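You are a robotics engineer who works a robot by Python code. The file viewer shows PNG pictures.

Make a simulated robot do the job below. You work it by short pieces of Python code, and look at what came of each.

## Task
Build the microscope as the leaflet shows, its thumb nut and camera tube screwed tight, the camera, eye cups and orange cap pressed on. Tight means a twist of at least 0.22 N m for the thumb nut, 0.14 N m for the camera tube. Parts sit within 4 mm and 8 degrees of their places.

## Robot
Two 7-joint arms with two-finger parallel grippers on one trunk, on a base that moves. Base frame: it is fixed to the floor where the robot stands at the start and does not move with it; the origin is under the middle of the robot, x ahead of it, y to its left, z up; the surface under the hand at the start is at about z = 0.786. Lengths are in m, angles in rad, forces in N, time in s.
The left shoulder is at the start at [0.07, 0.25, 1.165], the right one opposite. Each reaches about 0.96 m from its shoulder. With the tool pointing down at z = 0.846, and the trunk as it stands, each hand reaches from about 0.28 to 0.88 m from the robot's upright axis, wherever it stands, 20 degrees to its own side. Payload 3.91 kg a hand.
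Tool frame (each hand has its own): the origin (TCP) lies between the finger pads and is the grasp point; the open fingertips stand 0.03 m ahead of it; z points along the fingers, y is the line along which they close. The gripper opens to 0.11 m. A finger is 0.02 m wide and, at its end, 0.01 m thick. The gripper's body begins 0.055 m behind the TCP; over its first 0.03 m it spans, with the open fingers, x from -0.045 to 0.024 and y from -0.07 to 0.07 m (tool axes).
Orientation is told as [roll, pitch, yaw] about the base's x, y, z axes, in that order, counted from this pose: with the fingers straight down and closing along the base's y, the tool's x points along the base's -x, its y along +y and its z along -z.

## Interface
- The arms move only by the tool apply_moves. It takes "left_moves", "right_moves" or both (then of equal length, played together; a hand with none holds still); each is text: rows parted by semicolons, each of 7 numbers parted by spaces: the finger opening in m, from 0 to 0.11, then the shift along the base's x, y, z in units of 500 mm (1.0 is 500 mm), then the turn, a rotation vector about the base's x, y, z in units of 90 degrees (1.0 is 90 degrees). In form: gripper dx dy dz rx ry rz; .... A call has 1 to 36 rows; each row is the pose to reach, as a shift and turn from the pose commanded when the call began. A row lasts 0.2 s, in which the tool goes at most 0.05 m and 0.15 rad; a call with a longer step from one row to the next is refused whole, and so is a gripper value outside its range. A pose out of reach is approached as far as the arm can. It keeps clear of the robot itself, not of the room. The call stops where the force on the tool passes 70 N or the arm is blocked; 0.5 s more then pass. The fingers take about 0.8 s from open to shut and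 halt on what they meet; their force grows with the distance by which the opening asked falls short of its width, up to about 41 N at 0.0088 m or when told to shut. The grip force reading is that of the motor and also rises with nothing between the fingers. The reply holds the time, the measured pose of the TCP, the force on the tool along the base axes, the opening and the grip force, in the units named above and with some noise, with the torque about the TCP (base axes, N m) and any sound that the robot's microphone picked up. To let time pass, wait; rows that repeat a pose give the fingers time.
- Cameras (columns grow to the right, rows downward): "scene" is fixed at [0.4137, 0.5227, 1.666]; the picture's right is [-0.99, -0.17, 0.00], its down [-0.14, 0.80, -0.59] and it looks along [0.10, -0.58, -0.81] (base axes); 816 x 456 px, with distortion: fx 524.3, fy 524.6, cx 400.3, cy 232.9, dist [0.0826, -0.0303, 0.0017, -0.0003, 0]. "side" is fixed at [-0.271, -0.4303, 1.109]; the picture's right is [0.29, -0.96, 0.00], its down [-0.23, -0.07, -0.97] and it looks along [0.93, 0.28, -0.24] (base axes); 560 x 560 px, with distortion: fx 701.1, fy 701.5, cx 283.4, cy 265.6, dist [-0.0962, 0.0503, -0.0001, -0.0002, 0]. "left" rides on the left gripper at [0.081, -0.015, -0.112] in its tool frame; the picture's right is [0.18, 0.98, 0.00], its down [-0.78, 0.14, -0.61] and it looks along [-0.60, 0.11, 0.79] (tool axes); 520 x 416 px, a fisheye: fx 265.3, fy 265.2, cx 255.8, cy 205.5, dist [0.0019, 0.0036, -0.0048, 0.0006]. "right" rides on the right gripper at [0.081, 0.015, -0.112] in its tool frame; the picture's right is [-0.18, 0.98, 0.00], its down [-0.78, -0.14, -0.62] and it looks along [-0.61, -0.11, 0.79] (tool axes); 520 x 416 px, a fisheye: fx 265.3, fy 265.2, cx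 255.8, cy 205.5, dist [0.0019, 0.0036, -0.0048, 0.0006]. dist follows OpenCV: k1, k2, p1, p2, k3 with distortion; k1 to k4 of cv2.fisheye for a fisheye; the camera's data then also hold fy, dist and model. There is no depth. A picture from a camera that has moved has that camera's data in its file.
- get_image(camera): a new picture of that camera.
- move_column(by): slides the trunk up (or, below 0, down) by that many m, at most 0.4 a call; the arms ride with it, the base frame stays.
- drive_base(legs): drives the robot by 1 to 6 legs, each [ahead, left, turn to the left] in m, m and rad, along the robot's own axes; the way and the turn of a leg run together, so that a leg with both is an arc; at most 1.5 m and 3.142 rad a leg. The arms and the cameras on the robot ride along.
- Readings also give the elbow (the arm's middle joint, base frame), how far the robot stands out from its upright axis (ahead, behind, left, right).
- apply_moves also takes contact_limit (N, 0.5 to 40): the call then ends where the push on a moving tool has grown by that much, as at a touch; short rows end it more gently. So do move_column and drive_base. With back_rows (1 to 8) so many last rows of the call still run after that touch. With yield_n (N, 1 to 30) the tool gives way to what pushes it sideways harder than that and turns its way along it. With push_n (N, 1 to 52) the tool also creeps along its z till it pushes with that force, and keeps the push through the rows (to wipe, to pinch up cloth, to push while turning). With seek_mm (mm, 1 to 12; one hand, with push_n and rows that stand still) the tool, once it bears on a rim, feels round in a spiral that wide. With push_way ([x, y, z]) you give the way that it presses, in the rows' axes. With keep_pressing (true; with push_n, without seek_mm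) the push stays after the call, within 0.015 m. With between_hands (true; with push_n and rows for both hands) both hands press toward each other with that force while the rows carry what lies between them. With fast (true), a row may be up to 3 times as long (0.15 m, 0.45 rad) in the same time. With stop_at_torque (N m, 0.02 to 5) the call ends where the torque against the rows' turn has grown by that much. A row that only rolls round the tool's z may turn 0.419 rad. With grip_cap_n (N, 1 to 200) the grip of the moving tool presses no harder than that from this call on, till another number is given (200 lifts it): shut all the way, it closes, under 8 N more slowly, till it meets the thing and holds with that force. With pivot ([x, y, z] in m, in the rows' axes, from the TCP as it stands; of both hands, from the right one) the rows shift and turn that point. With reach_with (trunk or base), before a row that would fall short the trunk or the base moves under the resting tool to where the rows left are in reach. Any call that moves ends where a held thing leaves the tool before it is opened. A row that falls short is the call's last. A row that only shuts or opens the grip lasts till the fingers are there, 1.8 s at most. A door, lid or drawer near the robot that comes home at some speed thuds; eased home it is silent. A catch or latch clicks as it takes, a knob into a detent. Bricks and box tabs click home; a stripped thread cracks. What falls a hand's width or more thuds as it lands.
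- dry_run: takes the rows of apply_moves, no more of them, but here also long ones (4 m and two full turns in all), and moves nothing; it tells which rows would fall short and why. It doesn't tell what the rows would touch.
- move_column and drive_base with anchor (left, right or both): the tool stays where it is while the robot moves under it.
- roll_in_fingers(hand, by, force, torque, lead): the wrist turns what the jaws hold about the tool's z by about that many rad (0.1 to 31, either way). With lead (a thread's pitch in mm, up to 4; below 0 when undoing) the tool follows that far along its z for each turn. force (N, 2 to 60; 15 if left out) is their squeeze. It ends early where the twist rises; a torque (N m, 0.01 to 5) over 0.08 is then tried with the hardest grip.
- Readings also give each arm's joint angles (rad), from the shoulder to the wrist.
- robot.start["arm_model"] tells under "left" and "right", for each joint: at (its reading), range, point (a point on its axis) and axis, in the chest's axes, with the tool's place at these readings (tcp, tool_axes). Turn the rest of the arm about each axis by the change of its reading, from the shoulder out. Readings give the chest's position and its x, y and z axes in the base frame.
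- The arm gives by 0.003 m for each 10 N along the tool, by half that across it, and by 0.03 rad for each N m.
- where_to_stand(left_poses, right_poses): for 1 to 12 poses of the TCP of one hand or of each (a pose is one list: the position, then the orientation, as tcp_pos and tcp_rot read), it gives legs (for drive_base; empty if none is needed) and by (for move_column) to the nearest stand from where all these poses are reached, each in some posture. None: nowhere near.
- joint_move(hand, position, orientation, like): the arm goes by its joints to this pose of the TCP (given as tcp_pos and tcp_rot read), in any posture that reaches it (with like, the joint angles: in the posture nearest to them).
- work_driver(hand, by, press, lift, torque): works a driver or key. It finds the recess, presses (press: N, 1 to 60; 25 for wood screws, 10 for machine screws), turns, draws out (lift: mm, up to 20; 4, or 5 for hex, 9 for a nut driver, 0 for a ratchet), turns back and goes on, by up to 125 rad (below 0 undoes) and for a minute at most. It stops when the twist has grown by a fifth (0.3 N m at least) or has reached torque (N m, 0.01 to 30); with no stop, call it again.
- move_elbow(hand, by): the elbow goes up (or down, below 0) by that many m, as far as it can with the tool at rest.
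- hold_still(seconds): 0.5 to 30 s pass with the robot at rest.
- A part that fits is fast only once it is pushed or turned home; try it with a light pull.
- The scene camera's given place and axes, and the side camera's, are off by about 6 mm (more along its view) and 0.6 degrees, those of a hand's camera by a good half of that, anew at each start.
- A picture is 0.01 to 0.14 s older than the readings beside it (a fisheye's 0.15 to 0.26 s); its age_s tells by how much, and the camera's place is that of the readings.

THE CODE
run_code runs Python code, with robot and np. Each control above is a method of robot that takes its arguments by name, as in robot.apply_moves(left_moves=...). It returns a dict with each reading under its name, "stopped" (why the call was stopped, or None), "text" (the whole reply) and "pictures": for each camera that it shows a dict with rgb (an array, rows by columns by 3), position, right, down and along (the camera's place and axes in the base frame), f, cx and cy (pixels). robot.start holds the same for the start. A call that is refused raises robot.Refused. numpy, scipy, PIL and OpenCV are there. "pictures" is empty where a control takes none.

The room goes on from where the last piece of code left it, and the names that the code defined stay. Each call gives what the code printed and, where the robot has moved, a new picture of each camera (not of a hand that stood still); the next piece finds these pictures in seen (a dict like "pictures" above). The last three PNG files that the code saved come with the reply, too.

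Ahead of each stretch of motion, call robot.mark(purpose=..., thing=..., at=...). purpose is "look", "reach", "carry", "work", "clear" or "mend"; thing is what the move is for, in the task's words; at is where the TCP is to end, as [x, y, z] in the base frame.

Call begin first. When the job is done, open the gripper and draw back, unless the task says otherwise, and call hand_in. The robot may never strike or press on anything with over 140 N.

Request:
begin()

```text
The code runs in /workdir/runs/start0.
time: 0.0
left_tcp_pos: [0.6243, 0.2842, 1.0396]
left_tcp_rot: [0.0, -0.001, 0.001]
left_force: [-0.6, 0.2, 0.4]
left_ft_torque: [0.02, 0.01, 0.03]
left_opening: 0.1099
left_finger_force: 0.1
left_joint angles: [1.241, 0.733, -0.906, 1.641, 1.333, -2.012, 0.771]
left_elbow: [0.3694, 0.5055, 1.0749]
right_tcp_pos: [0.4315, -0.2552, 1.1288]
right_tcp_rot: [0.0, 0.001, 0.0]
right_force: [0.0, 0.0, 1.1]
right_ft_torque: [0.0, -0.03, -0.01]
right_opening: 0.11
right_finger_force: 0.0
right_joint angles: [1.499, 0.96, -0.995, 2.19, 1.852, -2.011, 1.281]
right_elbow: [0.3125, -0.5704, 1.1579]
trunk travel left (down, up): [-0.6, 0.34]
robot x, y, heading: [0.0025, 0.0015, -0.004]
stands out: [0.682, 0.29, 0.593, 0.648]
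chest position: [0.0043, -0.0001, 1.1652]
chest axes: [[1.0, 0.0, -0.0038], [0.0, 1.0, 0.0001], [0.0038, -0.0001, 1.0]]
at 0 s; pictures: scene, right, left, side
```

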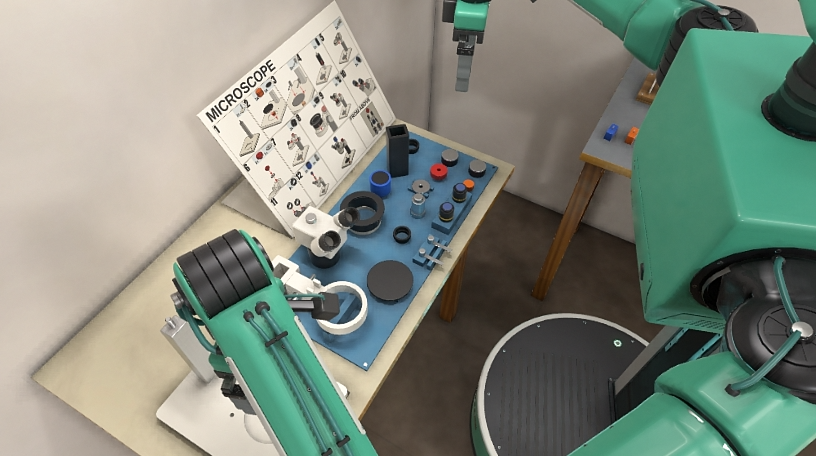

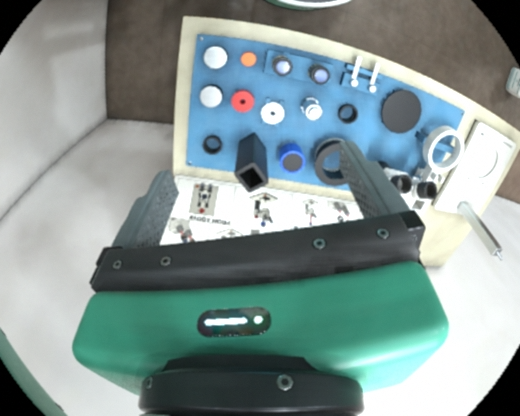

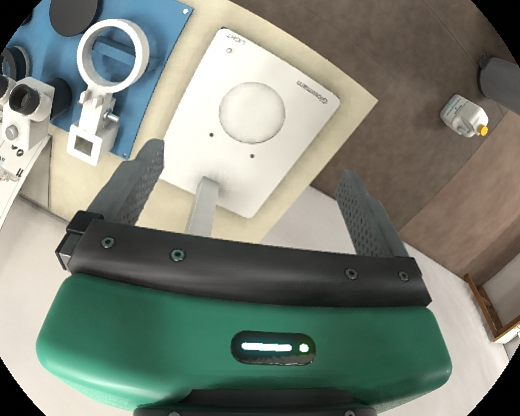

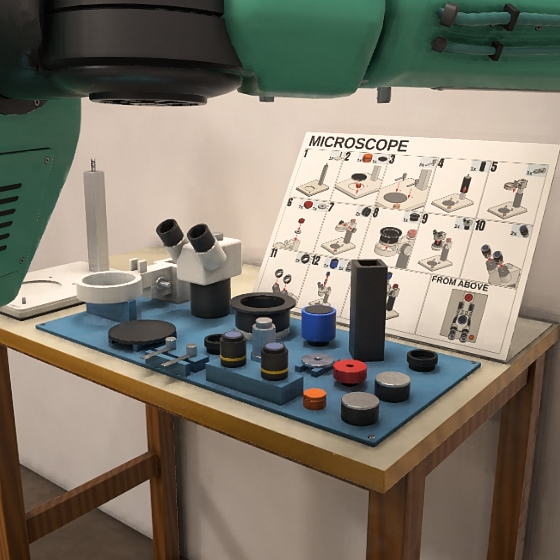

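```python
import numpy as np, cv2
from PIL import Image
print(robot.start.keys())
P=robot.start['pictures']
for k,v in P.items():
    print(k, {a:(b if a!='rgb' else b.shape) for a,b in v.items()})
def crop(img,x0,y0,x1,y1,s,name):
    c=img[y0:y1,x0:x1]
    c=cv2.resize(c,None,fx=s,fy=s,interpolation=cv2.INTER_CUBIC)
    Image.fromarray(c).save(name)
crop(P['side']['rgb'],250,120,560,370,4,'a.png')
crop(P['scene']['rgb'],190,0,410,240,5,'b.png')
crop(P['side']['rgb'],0,140,500,460,3,'c.png')
print(robot.start['arm_model'])
```

```text
dict_keys(['stopped', 'text', 'time', 'left_tcp_pos', 'left_tcp_rot', 'left_force', 'left_ft_torque', 'left_opening', 'left_finger_force', 'left_joint angles', 'left_elbow', 'right_tcp_pos', 'right_tcp_rot', 'right_force', 'right_ft_torque', 'right_opening', 'right_finger_force', 'right_joint angles', 'right_elbow', 'trunk travel left (down, up)', 'robot x, y, heading', 'stands out', 'chest position', 'chest axes', 'pictures', 'arm_model'])
scene {'position': array([0.4137, 0.5227, 1.666 ]), 'right': array([-0.9852, -0.1713,  0.    ]), 'down': array([-0.1386,  0.7971, -0.5878]), 'along': array([ 0.1007, -0.5791, -0.809 ]), 'f': 524.3, 'cx': 400.3, 'cy': 232.9, 'fy': 524.6, 'dist': array([ 0.0826, -0.0303,  0.0017, -0.0003,  0.    ]), 'model': 'radial', 'age_s': 0.114, 'rgb': (456, 816, 3)}
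right {'position': array([ 0.3518, -0.2405,  1.2412]), 'right': array([1.78e-01, 9.84e-01, 3.00e-04]), 'down': array([ 0.7757, -0.1406,  0.6152]), 'along': array([ 0.6055, -0.1093, -0.7883]), 'f': 265.3, 'cx': 255.8, 'cy': 205.5, 'fy': 265.2, 'dist': array([ 0.0019,  0.0036, -0.0048,  0.0006]), 'model': 'fisheye', 'age_s': 0.182, 'rgb': (416, 520, 3)}
left {'position': array([0.5422, 0.2702, 1.1507]), 'right': array([-1.786e-01,  9.840e-01,  4.000e-04]), 'down': array([0.7762, 0.1407, 0.6147]), 'along': array([ 0.6047,  0.1101, -0.7887]), 'f': 265.3, 'cx': 255.8, 'cy': 205.5, 'fy': 265.2, 'dist': array([ 0.0019,  0.0036, -0.0048,  0.0006]), 'model': 'fisheye', 'age_s': 0.169, 'rgb': (416, 520, 3)}
side {'position': array([-0.271 , -0.4303,  1.109 ]), 'right': array([ 0.2925, -0.9563,  0.    ]), 'down': array([-0.2253, -0.0689, -0.9718]), 'along': array([ 0.9293,  0.2843, -0.2357]), 'f': 701.1, 'cx': 283.4, 'cy': 265.6, 'fy': 701.5, 'dist': array([-0.0962,  0.0503, -0.0001, -0.0002,  0.    ]), 'model': 'radial', 'age_s': 0.1, 'rgb': (560, 560, 3)}
{'left': {'at': [1.24128, 0.73321, -0.90635, 1.64131, 1.33273, -2.01236, 0.77178], 'range': [[-1.15192, 2.96706], [-0.40143, 2.56563], [-2.56563, 2.56563], [0.03491, 2.51327], [-2.86234, 2.86234], [-2.00713, 2.00713], [-3.00197, 3.00197]], 'point': [[0.0656, 0.1745, 0.0006], [0.0656, 0.2501, 0.0006], [0.15, 0.3304, -0.028], [0.3611, 0.5061, -0.0862], [0.4525, 0.444, -0.0393], [0.6148, 0.2854, 0.0693], [0.6152, 0.2854, 0.0143]], 'axis': [[0.0, -1.0, 0.0001], [0.3199, 0.0001, 0.9474], [-0.704, -0.6693, 0.2378], [0.1392, -0.4583, -0.8778], [-0.6451, 0.6305, -0.4315], [-0.6973, -0.7168, -0.005], [-0.0068, -0.0003, 1.0]], 'slides': [False, False, False, False, False, False, False], 'tcp': [0.6161, 0.2854, -0.1207], 'tool_axes': [[-1.0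, -0.0002, -0.0068], [-0.0002, 1.0, 0.0003], [0.0068, 0.0003, -1.0]]}, 'right': {'at': [1.49871, 0.96028, -0.99501, 2.19091, 1.85145, -2.00992, 1.2809], 'range': [[-1.15192, 2.96706], [-0.40143, 2.56563], [-2.56563, 2.56563], [0.03491, 2.51327], [-2.86234, 2.86234], [-2.00713, 2.00713], [-3.00197, 3.00197]], 'point': [[0.0656, -0.1743, 0.0006], [0.0656, -0.2499, 0.0006], [0.1342, -0.3482, -0.0041], [0.3088, -0.568, -0.0051], [0.3568, -0.473, 0.0506], [0.4212, -0.2548, 0.1579], [0.4215, -0.2548, 0.1029]], 'axis': [[0.0, -1.0, 0.0001], [-0.0682, -0.0001, -0.9977], [0.572, -0.8193, -0.039], [-0.3879, -0.3121, 0.8672], [0.2558, 0.8675, 0.4266], [0.9583, -0.2857, 0.0064], [0.0066, -0.0003, -1.0]], 'slides': [False, False, False, False, False, False, False], 'tcp': [0.4224, -0.2548, -0.0321], 'tool_axes': [[-1.0, -0.0001, -0.0066], [-0.0001, 1.0, -0.0003], [0.0066, -0.0003, -1.0]]}}
at 0 s; pictures: a.png, b.png, c.png
```

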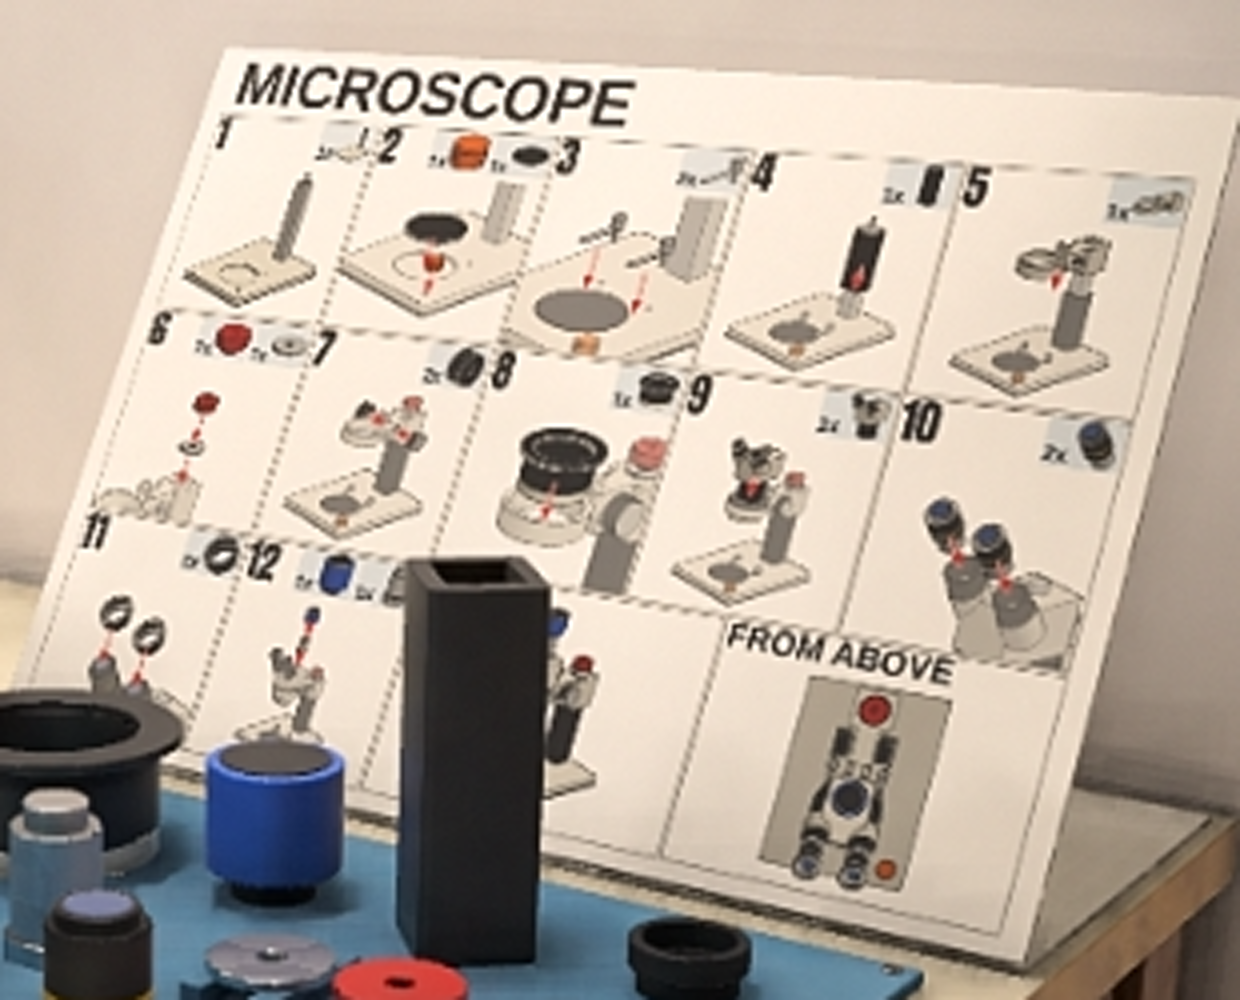

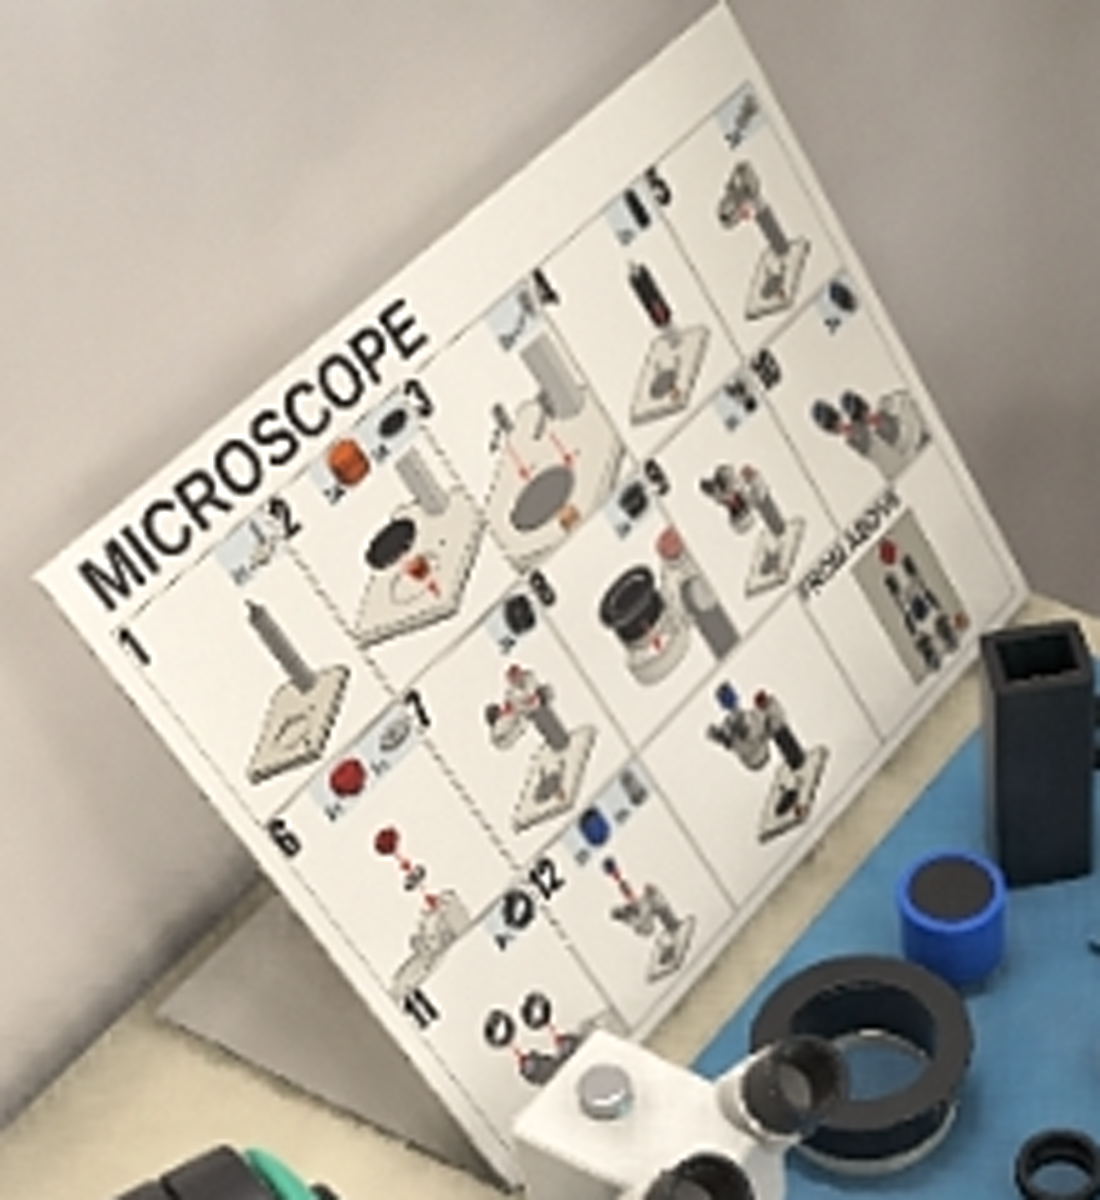

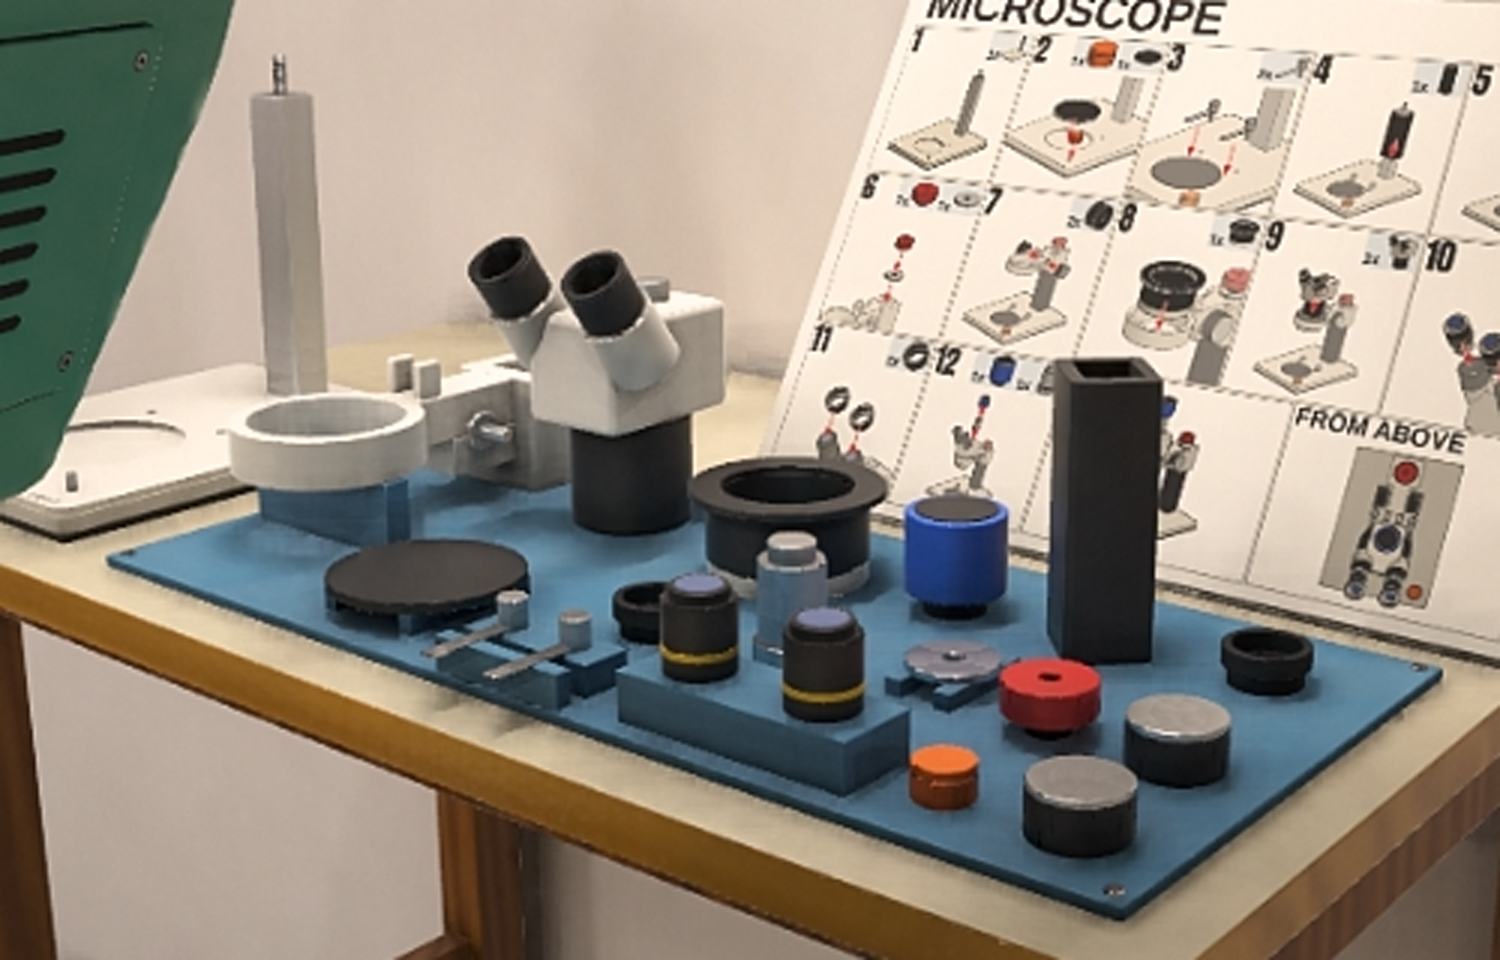

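```python
import time
def grab(cam,n=1):
    acc=None
    for i in range(n):
        r=robot.get_image(camera=cam)
        p=r['pictures'][cam]
        acc=p['rgb'].astype(float) if acc is None else acc+p['rgb']
    p=dict(p); p['rgb']=np.clip(acc/n+0.5,0,255).astype(np.uint8)
    return p
t=time.time()
A={c:grab(c,6) for c in ['scene','side','left','right']}
print(time.time()-t)
def Rm(p): return np.array([p['right'],p['down'],p['along']],float)
def Km(p): return np.array([[p['f'],0,p['cx']],[0,p.get('fy',p['f']),p['cy']],[0,0,1]],float)
def proj(p,X):
    X=np.atleast_2d(np.array(X,float))
    Xc=(X-p['position'])@Rm(p).T
    if p['model']=='fisheye':
        r=np.hypot(Xc[:,0],Xc[:,1]); th=np.arctan2(r,Xc[:,2]); k=p['dist']
        thd=th*(1+k[0]*th**2+k[1]*th**4+k[2]*th**6+k[3]*th**8)
        s=thd/np.maximum(r,1e-12)
        return np.c_[Xc[:,0]*s*p['f']+p['cx'],Xc[:,1]*s*p['fy']+p['cy']]
    uv,_=cv2.projectPoints(Xc.reshape(-1,1,3),np.zeros(3),np.zeros(3),Km(p),np.array(p['dist'],float))
    return uv.reshape(-1,2)
def ray(p,uv):
    uv=np.atleast_2d(np.array(uv,float))
    if p['model']=='fisheye':
        x=(uv[:,0]-p['cx'])/p['f']; y=(uv[:,1]-p['cy'])/p['fy']; thd=np.hypot(x,y); k=p['dist']; th=thd.copy()
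        for i in range(20):
            th=thd/(1+k[0]*th**2+k[1]*th**4+k[2]*th**6+k[3]*th**8)
        s=np.sin(th)/np.maximum(thd,1e-12)
        d=np.c_[x*s,y*s,np.cos(th)]
    else:
        u=cv2.undistortPointsIter(uv.reshape(-1,1,2),Km(p),np.array(p['dist'],float),None,None,(3,50,1e-9)).reshape(-1,2)
        d=np.c_[u,np.ones(len(u))]; d/=np.linalg.norm(d,axis=1)[:,None]
    return d@Rm(p)
def onz(p,uv,z):
    d=ray(p,uv); t=(z-p['position'][2])/d[:,2]
    return np.squeeze(p['position']+d*t[:,None])
def tri(obs):
    M=np.zeros((3,3)); b=np.zeros(3)
    for p,uv in obs:
        d=ray(p,uv)[0]; Q=np.eye(3)-np.outer(d,d); M+=Q; b+=Q@p['position']
    X=np.linalg.solve(M,b)
    return X,[np.round(proj(p,X)[0]-uv,1) for p,uv in obs]
def cropg(p,x0,y0,x1,y1,s,name,step=20,marks=None,gamma=1.0):
    img=p['rgb'] if isinstance(p,dict) else p
    x0=max(0,x0);y0=max(0,y0);x1=min(img.shape[1],x1);y1=min(img.shape[0],y1)
    c=cv2.resize(img[y0:y1,x0:x1],None,fx=s,fy=s,interpolation=cv2.INTER_CUBIC)
    if gamma!=1: c=(255*(c/255.)**gamma).astype(np.uint8)
    c=np.ascontiguousarray(c)
    f=lambda u,v:(int(round((u-x0+0.5)*s-0.5)),int(round((v-y0+0.5)*s-0.5)))
    if step:
        for u in range((x0//step+1)*step,x1,step):
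            X=f(u,0)[0]; cv2.line(c,(X,0),(X,10),(255,255,0),1); cv2.putText(c,str(u),(X-12,22),0,0.4,(255,255,0),1)
        for v in range((y0//step+1)*step,y1,step):
            Y=f(0,v)[1]; cv2.line(c,(0,Y),(10,Y),(255,255,0),1); cv2.putText(c,str(v),(12,Y+4),0,0.4,(255,255,0),1)
    if marks is not None:
        for m in marks:
            m=np.atleast_2d(m)
            if len(m)==1: cv2.drawMarker(c,f(*m[0]),(255,0,255),cv2.MARKER_CROSS,9,1)
            else:
                for q in m: cv2.circle(c,f(*q),1,(0,255,0),-1)
    if name: Image.fromarray(c).save(name)
    return c
cropg(A['right'],170,10,520,270,4,'a.png')
cropg(A['left'],0,0,380,260,4,'b.png')
cropg(A['scene'],260,110,520,380,5,'c.png')
```

```text
21.69057035446167
at 0 s; pictures: a.png, b.png, c.png
```

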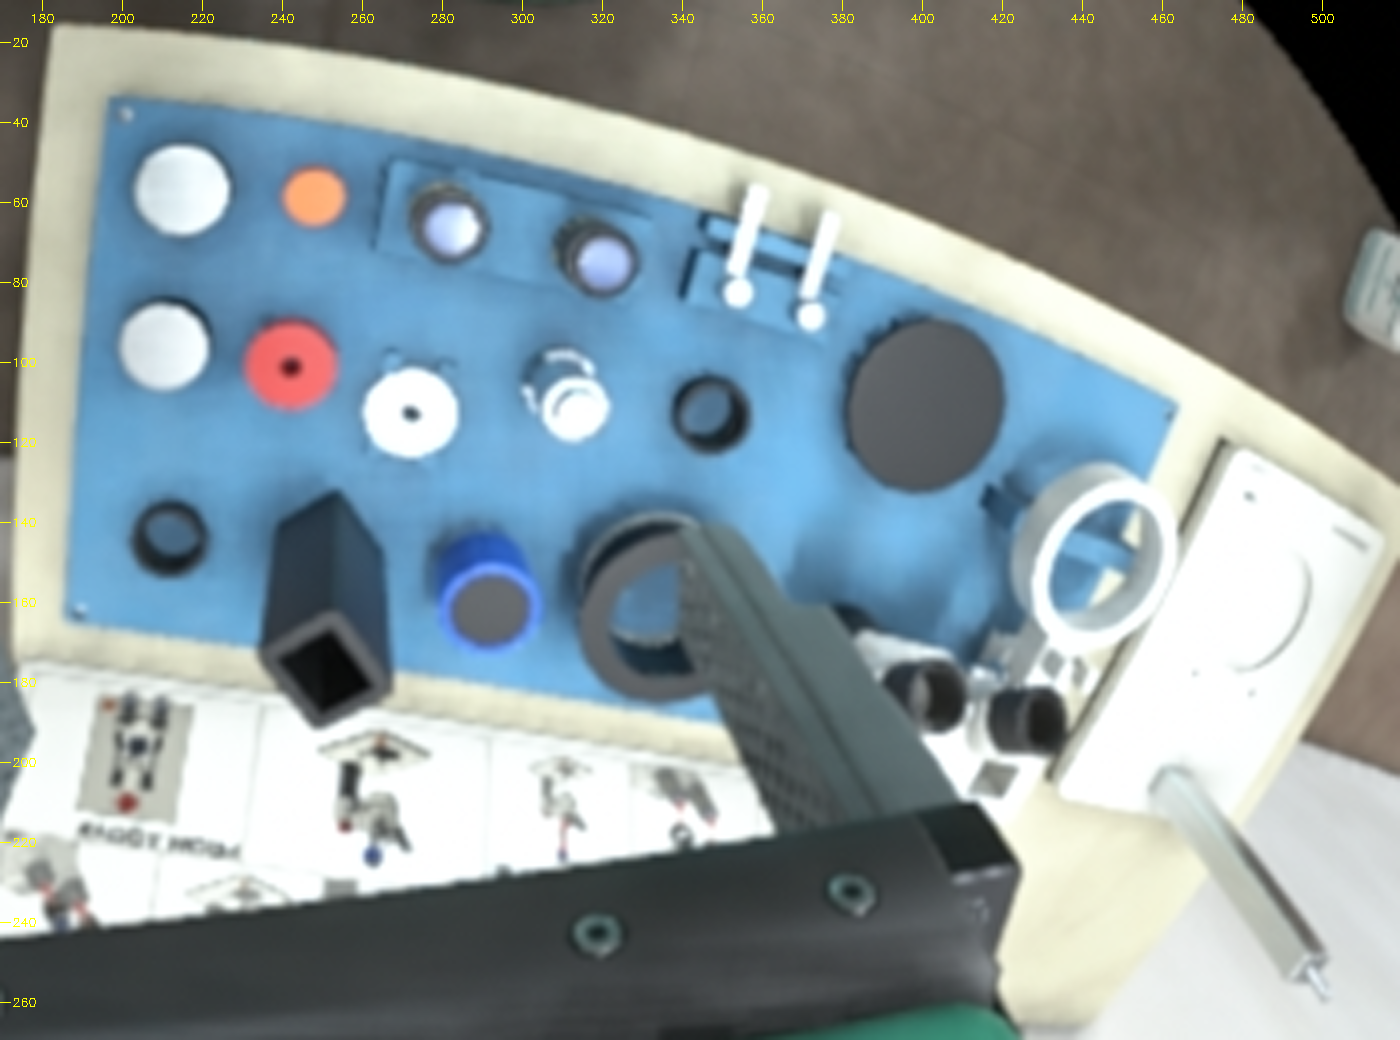

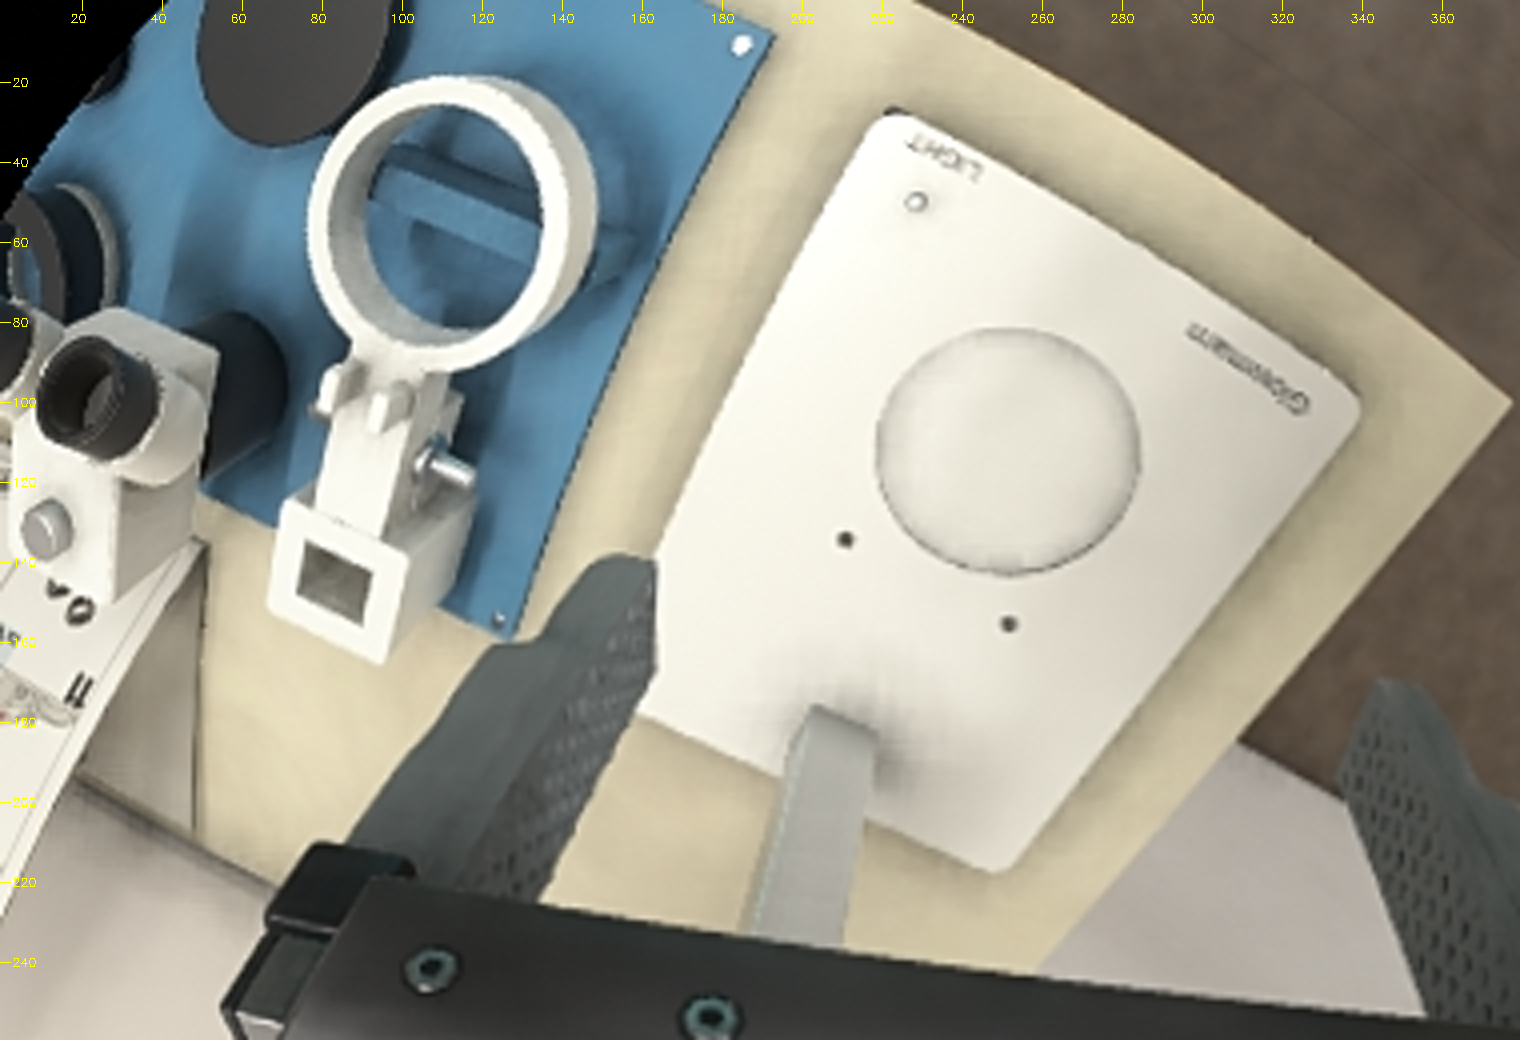

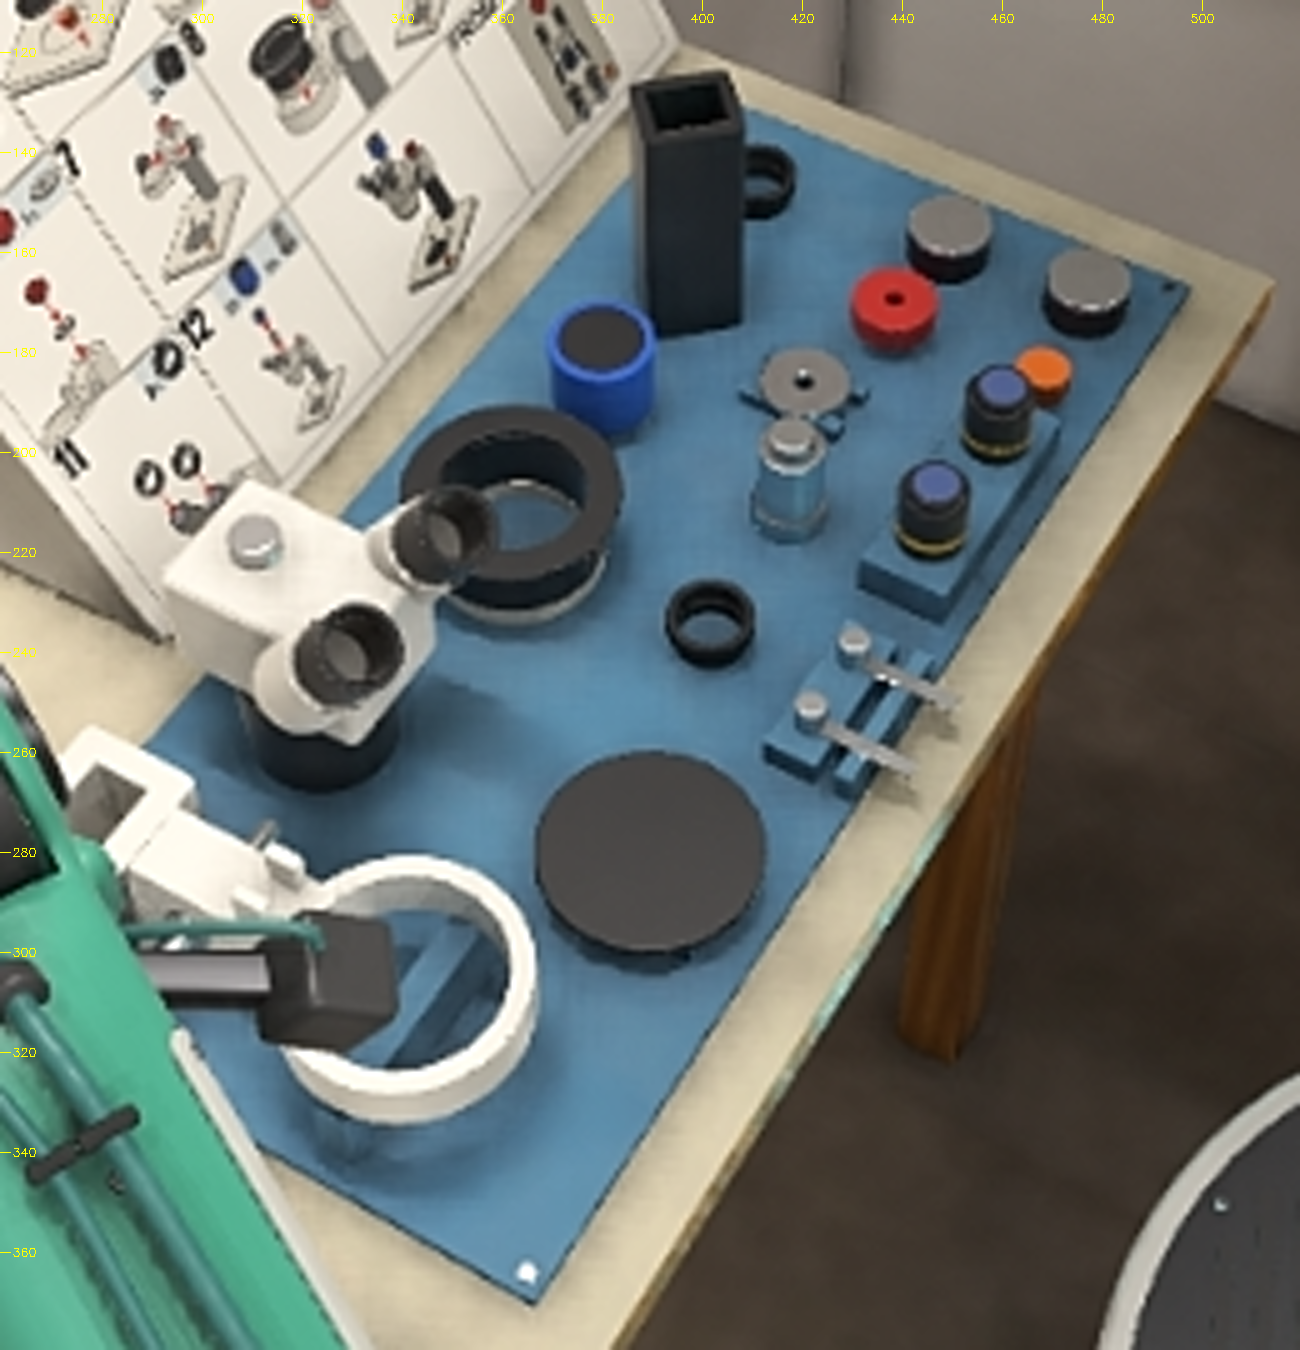

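```python
cropg(A['side'],0,140,260,400,5,'a.png')
cropg(A['side'],190,240,500,460,5,'b.png')
cropg(A['scene'],140,290,400,456,5,'c.png')
```

```text
at 0 s; pictures: a.png, b.png, c.png
```

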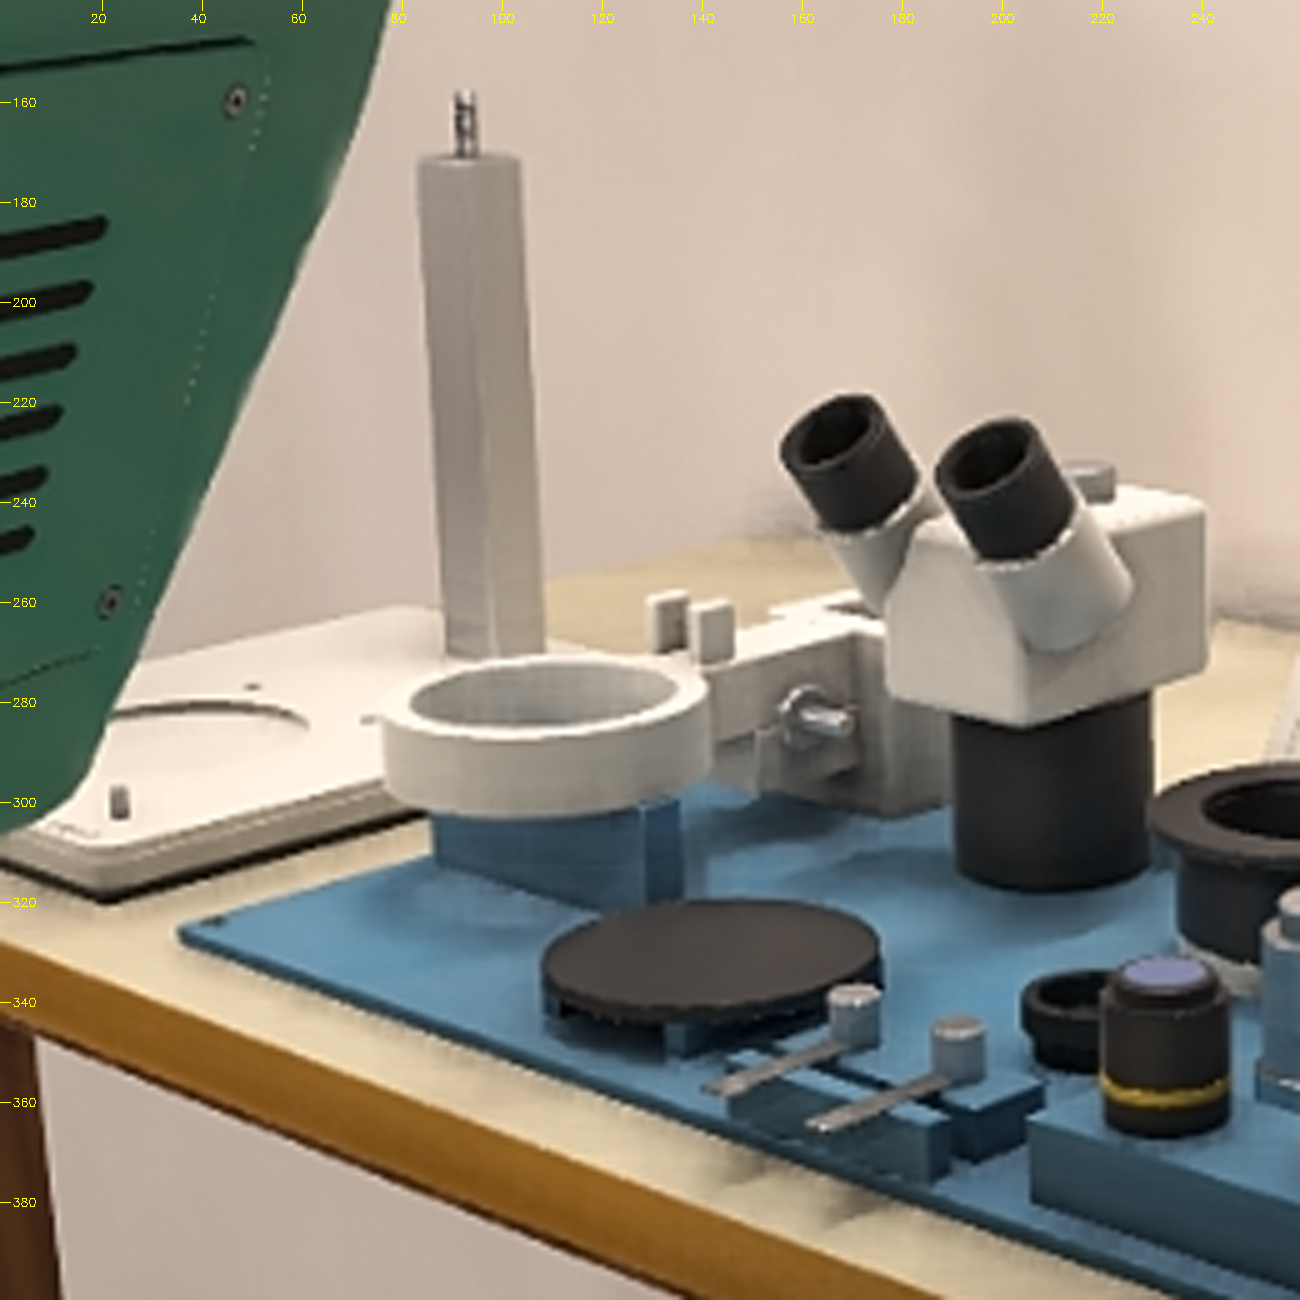

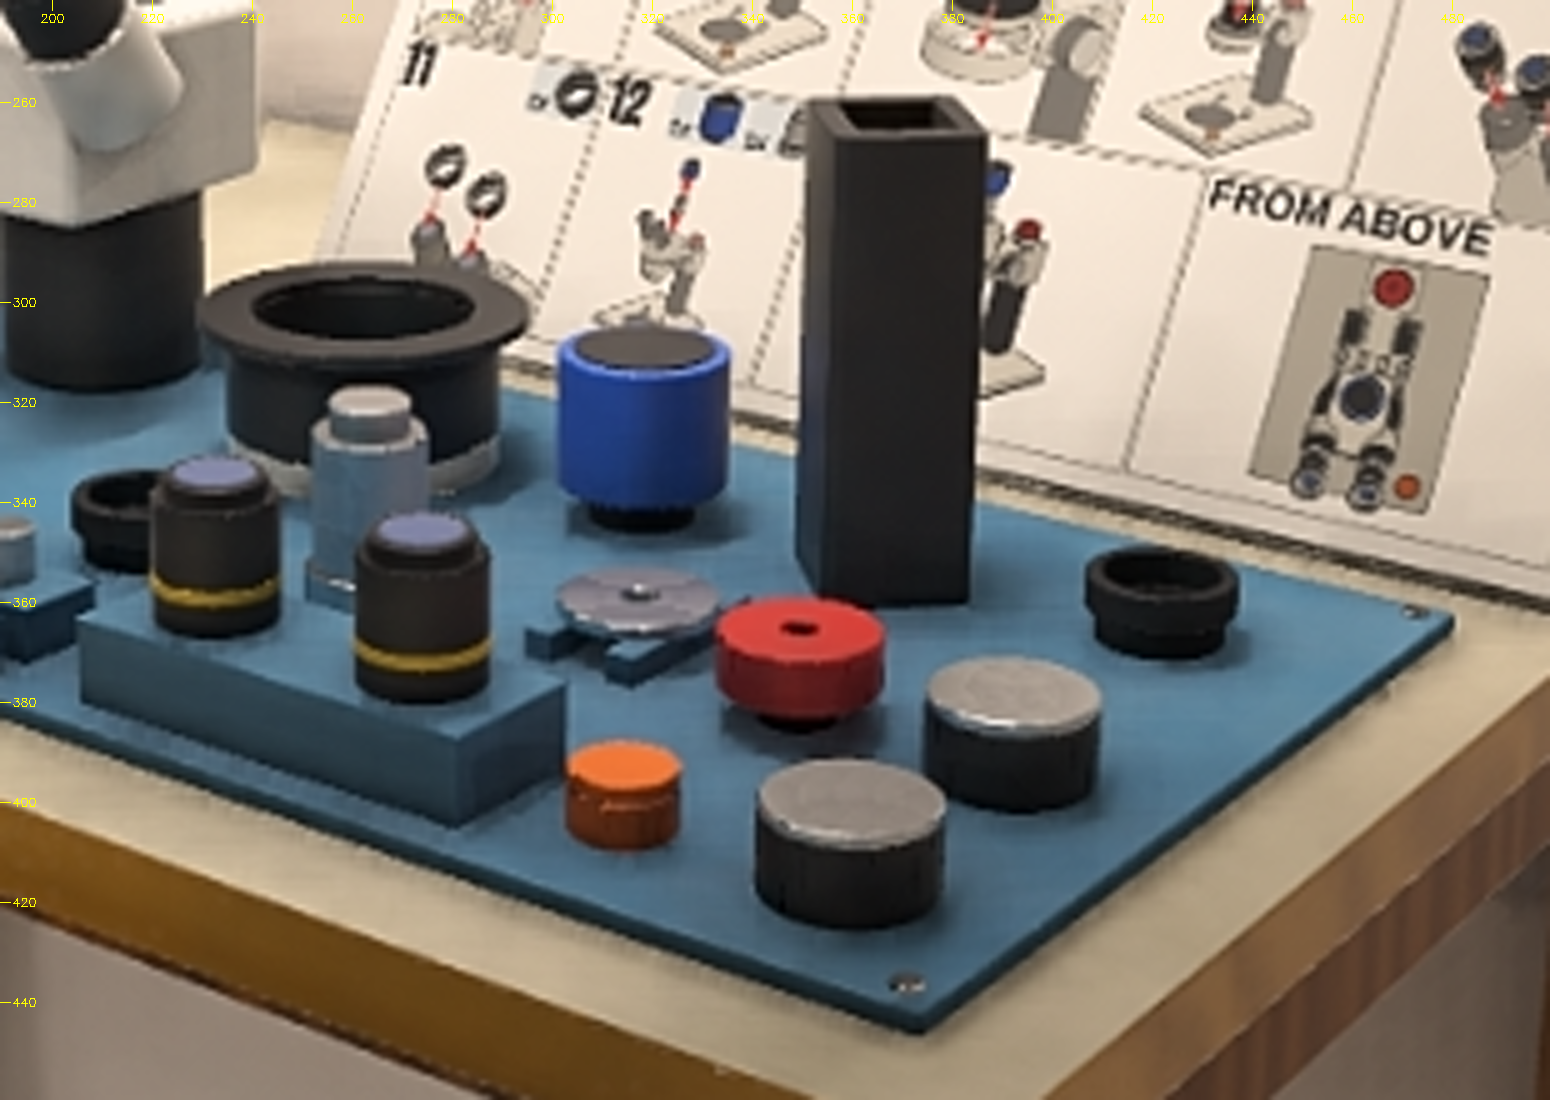

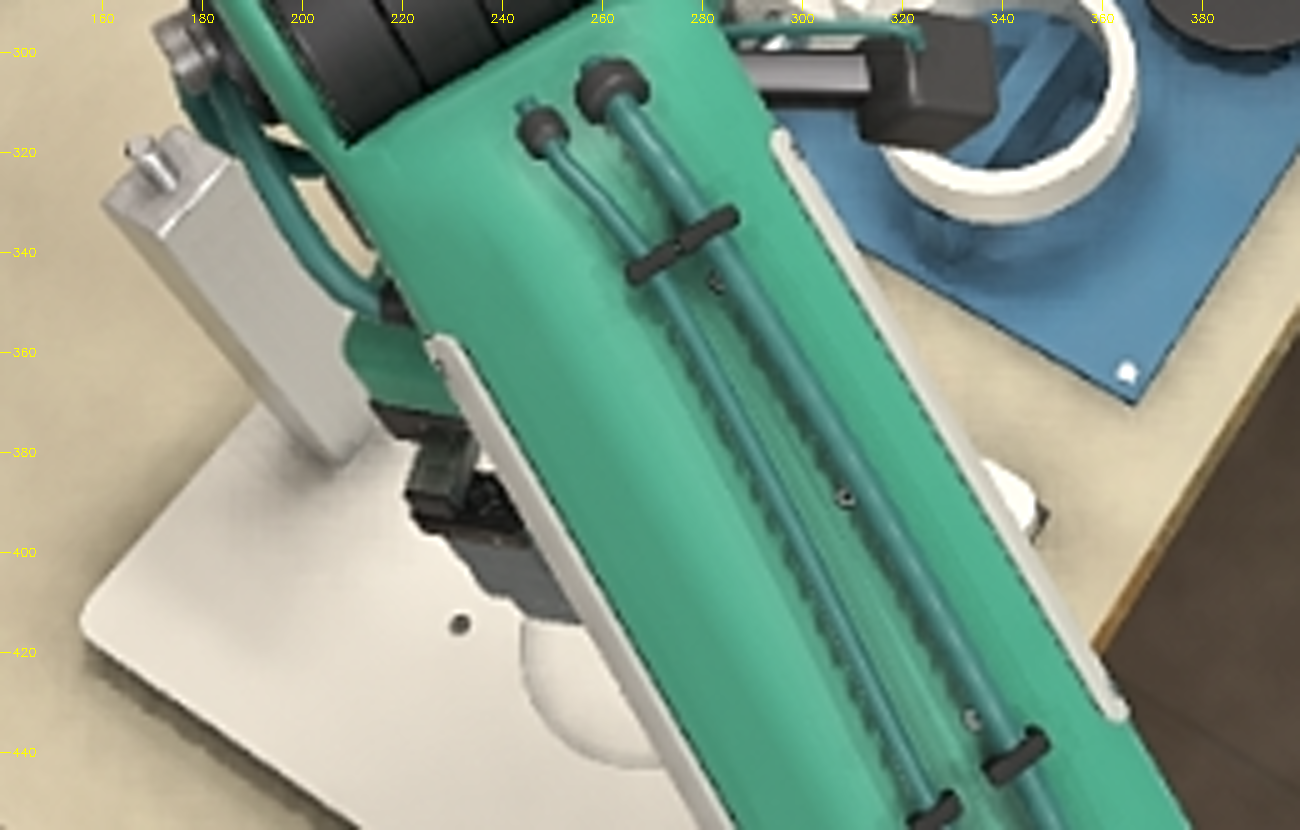

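```python
from scipy.spatial.transform import Rotation as Rot
from scipy.optimize import least_squares
def uc(x0,y0,s): return lambda X,Y:np.array([x0+(X+0.5)/s-0.5,y0+(Y+0.5)/s-0.5])
OBS=[]  # (view name, point name, uv)
VIEW={'r0':A['right'],'l0':A['left'],'sc':A['scene'],'sd':A['side']}
for k,c in [('r0','right'),('l0','left'),('sc','scene'),('sd','side')]: VIEW[k]['cam']=c
def add(v,f,d):
    for n,xy in d.items(): OBS.append((v,n,f(*xy)))
add('r0',uc(170,10,4),dict(sA=(126,114),sB=(80,609),sC=(1169,413),knob1=(182,190),knob2=(163,347),orange=(314,197),nut=(291,367),washer=(411,413),ep1=(451,228),ep2=(604,261),tube=(577,410),clip1=(738,293),clip2=(811,316),cam=(491,610),cup1=(169,540),cup2=(712,415),plate=(925,405),sleeve=(324,669),peg=(1249,496),h1=(1196,673),h2=(1251,693),stud=(1326,995)))
add('sc',uc(260,110,5),dict(sA=(1169,287),sC=(527,1272),knob1=(1087,280),knob2=(949,226),orange=(1044,367),nut=(894,298),washer=(804,381),ep1=(1001,385),ep2=(936,481),tube=(793,434),clip1=(854,639),clip2=(810,705),cam=(601,339),cup2=(710,614),plate=(650,850),sleeve=(686,104),port=(254,537)))
add('sc',uc(140,290,5),dict(h2=(460,624),stud=(141,148)))
add('sd',uc(190,240,5),dict(sA=(906,984),sB=(1414,611),knob1=(851,802),knob2=(1014,693),orange=(624,764),nut=(799,628),washer=(637,595),ep1=(424,529),ep2=(216,471),tube=(369,400),cam=(645,347),cup1=(1162,570),sleeve=(896,116)))
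add('sd',uc(0,140,5),dict(sC=(213,920),clip1=(958,1025),clip2=(854,993),plate=(711,953),stud=(465,92),peg=(119,789),h2=(252,686),h1=(368,719),port=(1085,468)))
add('l0',uc(0,0,4),dict(sC=(741,45),peg=(916,203),h1=(846,539),h2=(1008,624),port=(42,530)))
CAL={c:np.zeros(6) for c in ['scene','side','left','right']}
def corr(p,cal=None):
    cal=CAL[p['cam']] if cal is None else cal
    R=Rm(p); q=dict(p)
    q['position']=p['position']+cal[:3]@R
    R2=Rot.from_rotvec(cal[3:]).as_matrix().T@R
    q['right'],q['down'],q['along']=R2
    return q
PTS={}
def bundle(verbose=True):
    names=sorted({n for v,n,u in OBS if sum(1 for o in OBS if o[1]==n)>1})
    X0=[tri([(corr(VIEW[v]),u) for v,m,u in OBS if m==n])[0] for n in names]
    cams=list(CAL)
    def res(x):
        cal={c:x[6*i:6*i+6] for i,c in enumerate(cams)}; X=x[24:].reshape(-1,3); r=[]
        for v in VIEW:
            o=[(names.index(n),u) for vv,n,u in OBS if vv==v and n in names]
            if not o: continue
            r.append(((proj(corr(VIEW[v],cal[VIEW[v]['cam']]),X[[a for a,b in o]])-np.array([b for a,b in o]))/0.35).ravel())
        for c in cams:
            s=1 if c in('scene','side') else 0.55
            r.append(cal[c]/(s*np.array([.0035,.0035,.006,.006,.006,.006])))
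        return np.concatenate(r)
    s=least_squares(res,np.r_[np.concatenate([CAL[c] for c in cams]),np.ravel(X0)],loss='soft_l1',x_scale=1e-3)
    for i,c in enumerate(cams): CAL[c]=s.x[6*i:6*i+6]; print(c,np.round(CAL[c][:3]*1000,1),np.round(np.degrees(CAL[c][3:]),2))
    for n,X in zip(names,s.x[24:].reshape(-1,3)):
        PTS[n]=X
        if verbose: print(n,np.round(X,4),[(v,tuple(np.round(proj(corr(VIEW[v]),X)[0]-u,1))) for v,m,u in OBS if m==n])
np.set_printoptions(suppress=True,precision=4,legacy='1.25')
bundle()
```

```text
scene [ 5.3 -3.7  2.7] [-0.05  0.05  0.17]
side [0.3 6.  1.6] [-0.2  -0.03 -0.19]
left [0.2 0.8 4.7] [-0.02  0.12 -0.19]
right [ 0.5  0.3 -6.8] [ 0.2  -0.37  0.07]
cam [ 0.5807 -0.2178  0.8289] [('r0', (-0.1, -0.2)), ('sc', (-0.2, -0.0)), ('sd', (-0.1, -0.0))]
clip1 [ 0.4537 -0.0932  0.8102] [('r0', (-0.1, -0.2)), ('sc', (-0.1, 0.1)), ('sd', (0.0, -0.1))]
clip2 [ 0.4664 -0.0593  0.81  ] [('r0', (0.0, -0.1)), ('sc', (-0.1, -0.1)), ('sd', (-0.1, 0.0))]
cup1 [ 0.5332 -0.3587  0.7999] [('r0', (-0.2, 0.1)), ('sd', (-0.1, 0.0))]
cup2 [ 0.5133 -0.1041  0.7986] [('r0', (-0.0, 0.2)), ('sc', (0.2, 0.1))]
ep1 [ 0.4092 -0.2122  0.8382] [('r0', (-0.1, 0.1)), ('sc', (0.0, 0.0)), ('sd', (-0.0, -0.0))]
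ep2 [ 0.4296 -0.1562  0.8387] [('r0', (-0.2, 0.2)), ('sc', (0.1, 0.1)), ('sd', (-0.1, -0.0))]
h1 [0.7004 0.235  0.7949] [('r0', (-0.3, -0.3)), ('sd', (0.2, -0.3)), ('l0', (0.2, -0.0))]
h2 [0.7246 0.298  0.795 ] [('r0', (-0.1, -0.1)), ('sc', (0.0, 0.2)), ('sd', (0.2, -0.2)), ('l0', (0.0, -0.0))]
knob1 [ 0.3779 -0.3131  0.8016] [('r0', (0.0, 0.0)), ('sc', (-0.0, -0.2)), ('sd', (-0.0, 0.0))]
knob2 [ 0.4426 -0.3366  0.8021] [('r0', (0.2, 0.0)), ('sc', (0.0, -0.4)), ('sd', (-0.0, 0.1))]
nut [ 0.4617 -0.2849  0.804 ] [('r0', (0.2, -0.3)), ('sc', (-0.1, 0.1)), ('sd', (0.2, -0.1))]
orange [ 0.3923 -0.2619  0.7971] [('r0', (0.0, -0.2)), ('sc', (-0.2, -0.0)), ('sd', (0.0, -0.0))]
peg [0.5776 0.2425 0.8028] [('r0', (1.2, 0.8)), ('sd', (-0.3, 0.5)), ('l0', (-0.3, 0.0))]
plate [0.5178 0.0081 0.7961] [('r0', (0.5, 0.2)), ('sc', (0.2, -0.1)), ('sd', (0.1, 0.2))]
port [ 0.6725 -0.0377  0.9012] [('sc', (0.1, -0.2)), ('sd', (-0.2, 0.1)), ('l0', (0.0, 0.1))]
sA [ 0.3402 -0.332   0.7826] [('r0', (-0.2, -0.1)), ('sc', (-0.1, 0.2)), ('sd', (-0.0, -0.0))]
sB [ 0.5674 -0.418   0.7831] [('r0', (-0.1, 0.1)), ('sd', (-0.1, 0.0))]
sC [0.5312 0.1764 0.7838] [('r0', (-0.3, -0.1)), ('sc', (-0.0, 0.0)), ('sd', (0.1, -0.2)), ('l0', (0.1, -0.0))]
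sleeve [ 0.5546 -0.2869  0.9022] [('r0', (0.1, 0.0)), ('sc', (0.2, 0.4)), ('sd', (0.2, -0.1))]
stud [0.7859 0.2379 0.9954] [('r0', (-0.0, 0.0)), ('sc', (-0.0, -0.1)), ('sd', (-0.1, 0.1))]
tube [ 0.4901 -0.1724  0.838 ] [('r0', (0.2, 0.3)), ('sc', (0.3, -0.2)), ('sd', (-0.0, 0.1))]
washer [ 0.4948 -0.2386  0.7942] [('r0', (0.1, -0.2)), ('sc', (-0.1, 0.1)), ('sd', (0.2, -0.1))]
at 0 s; pictures: none, as the robot has not moved
```

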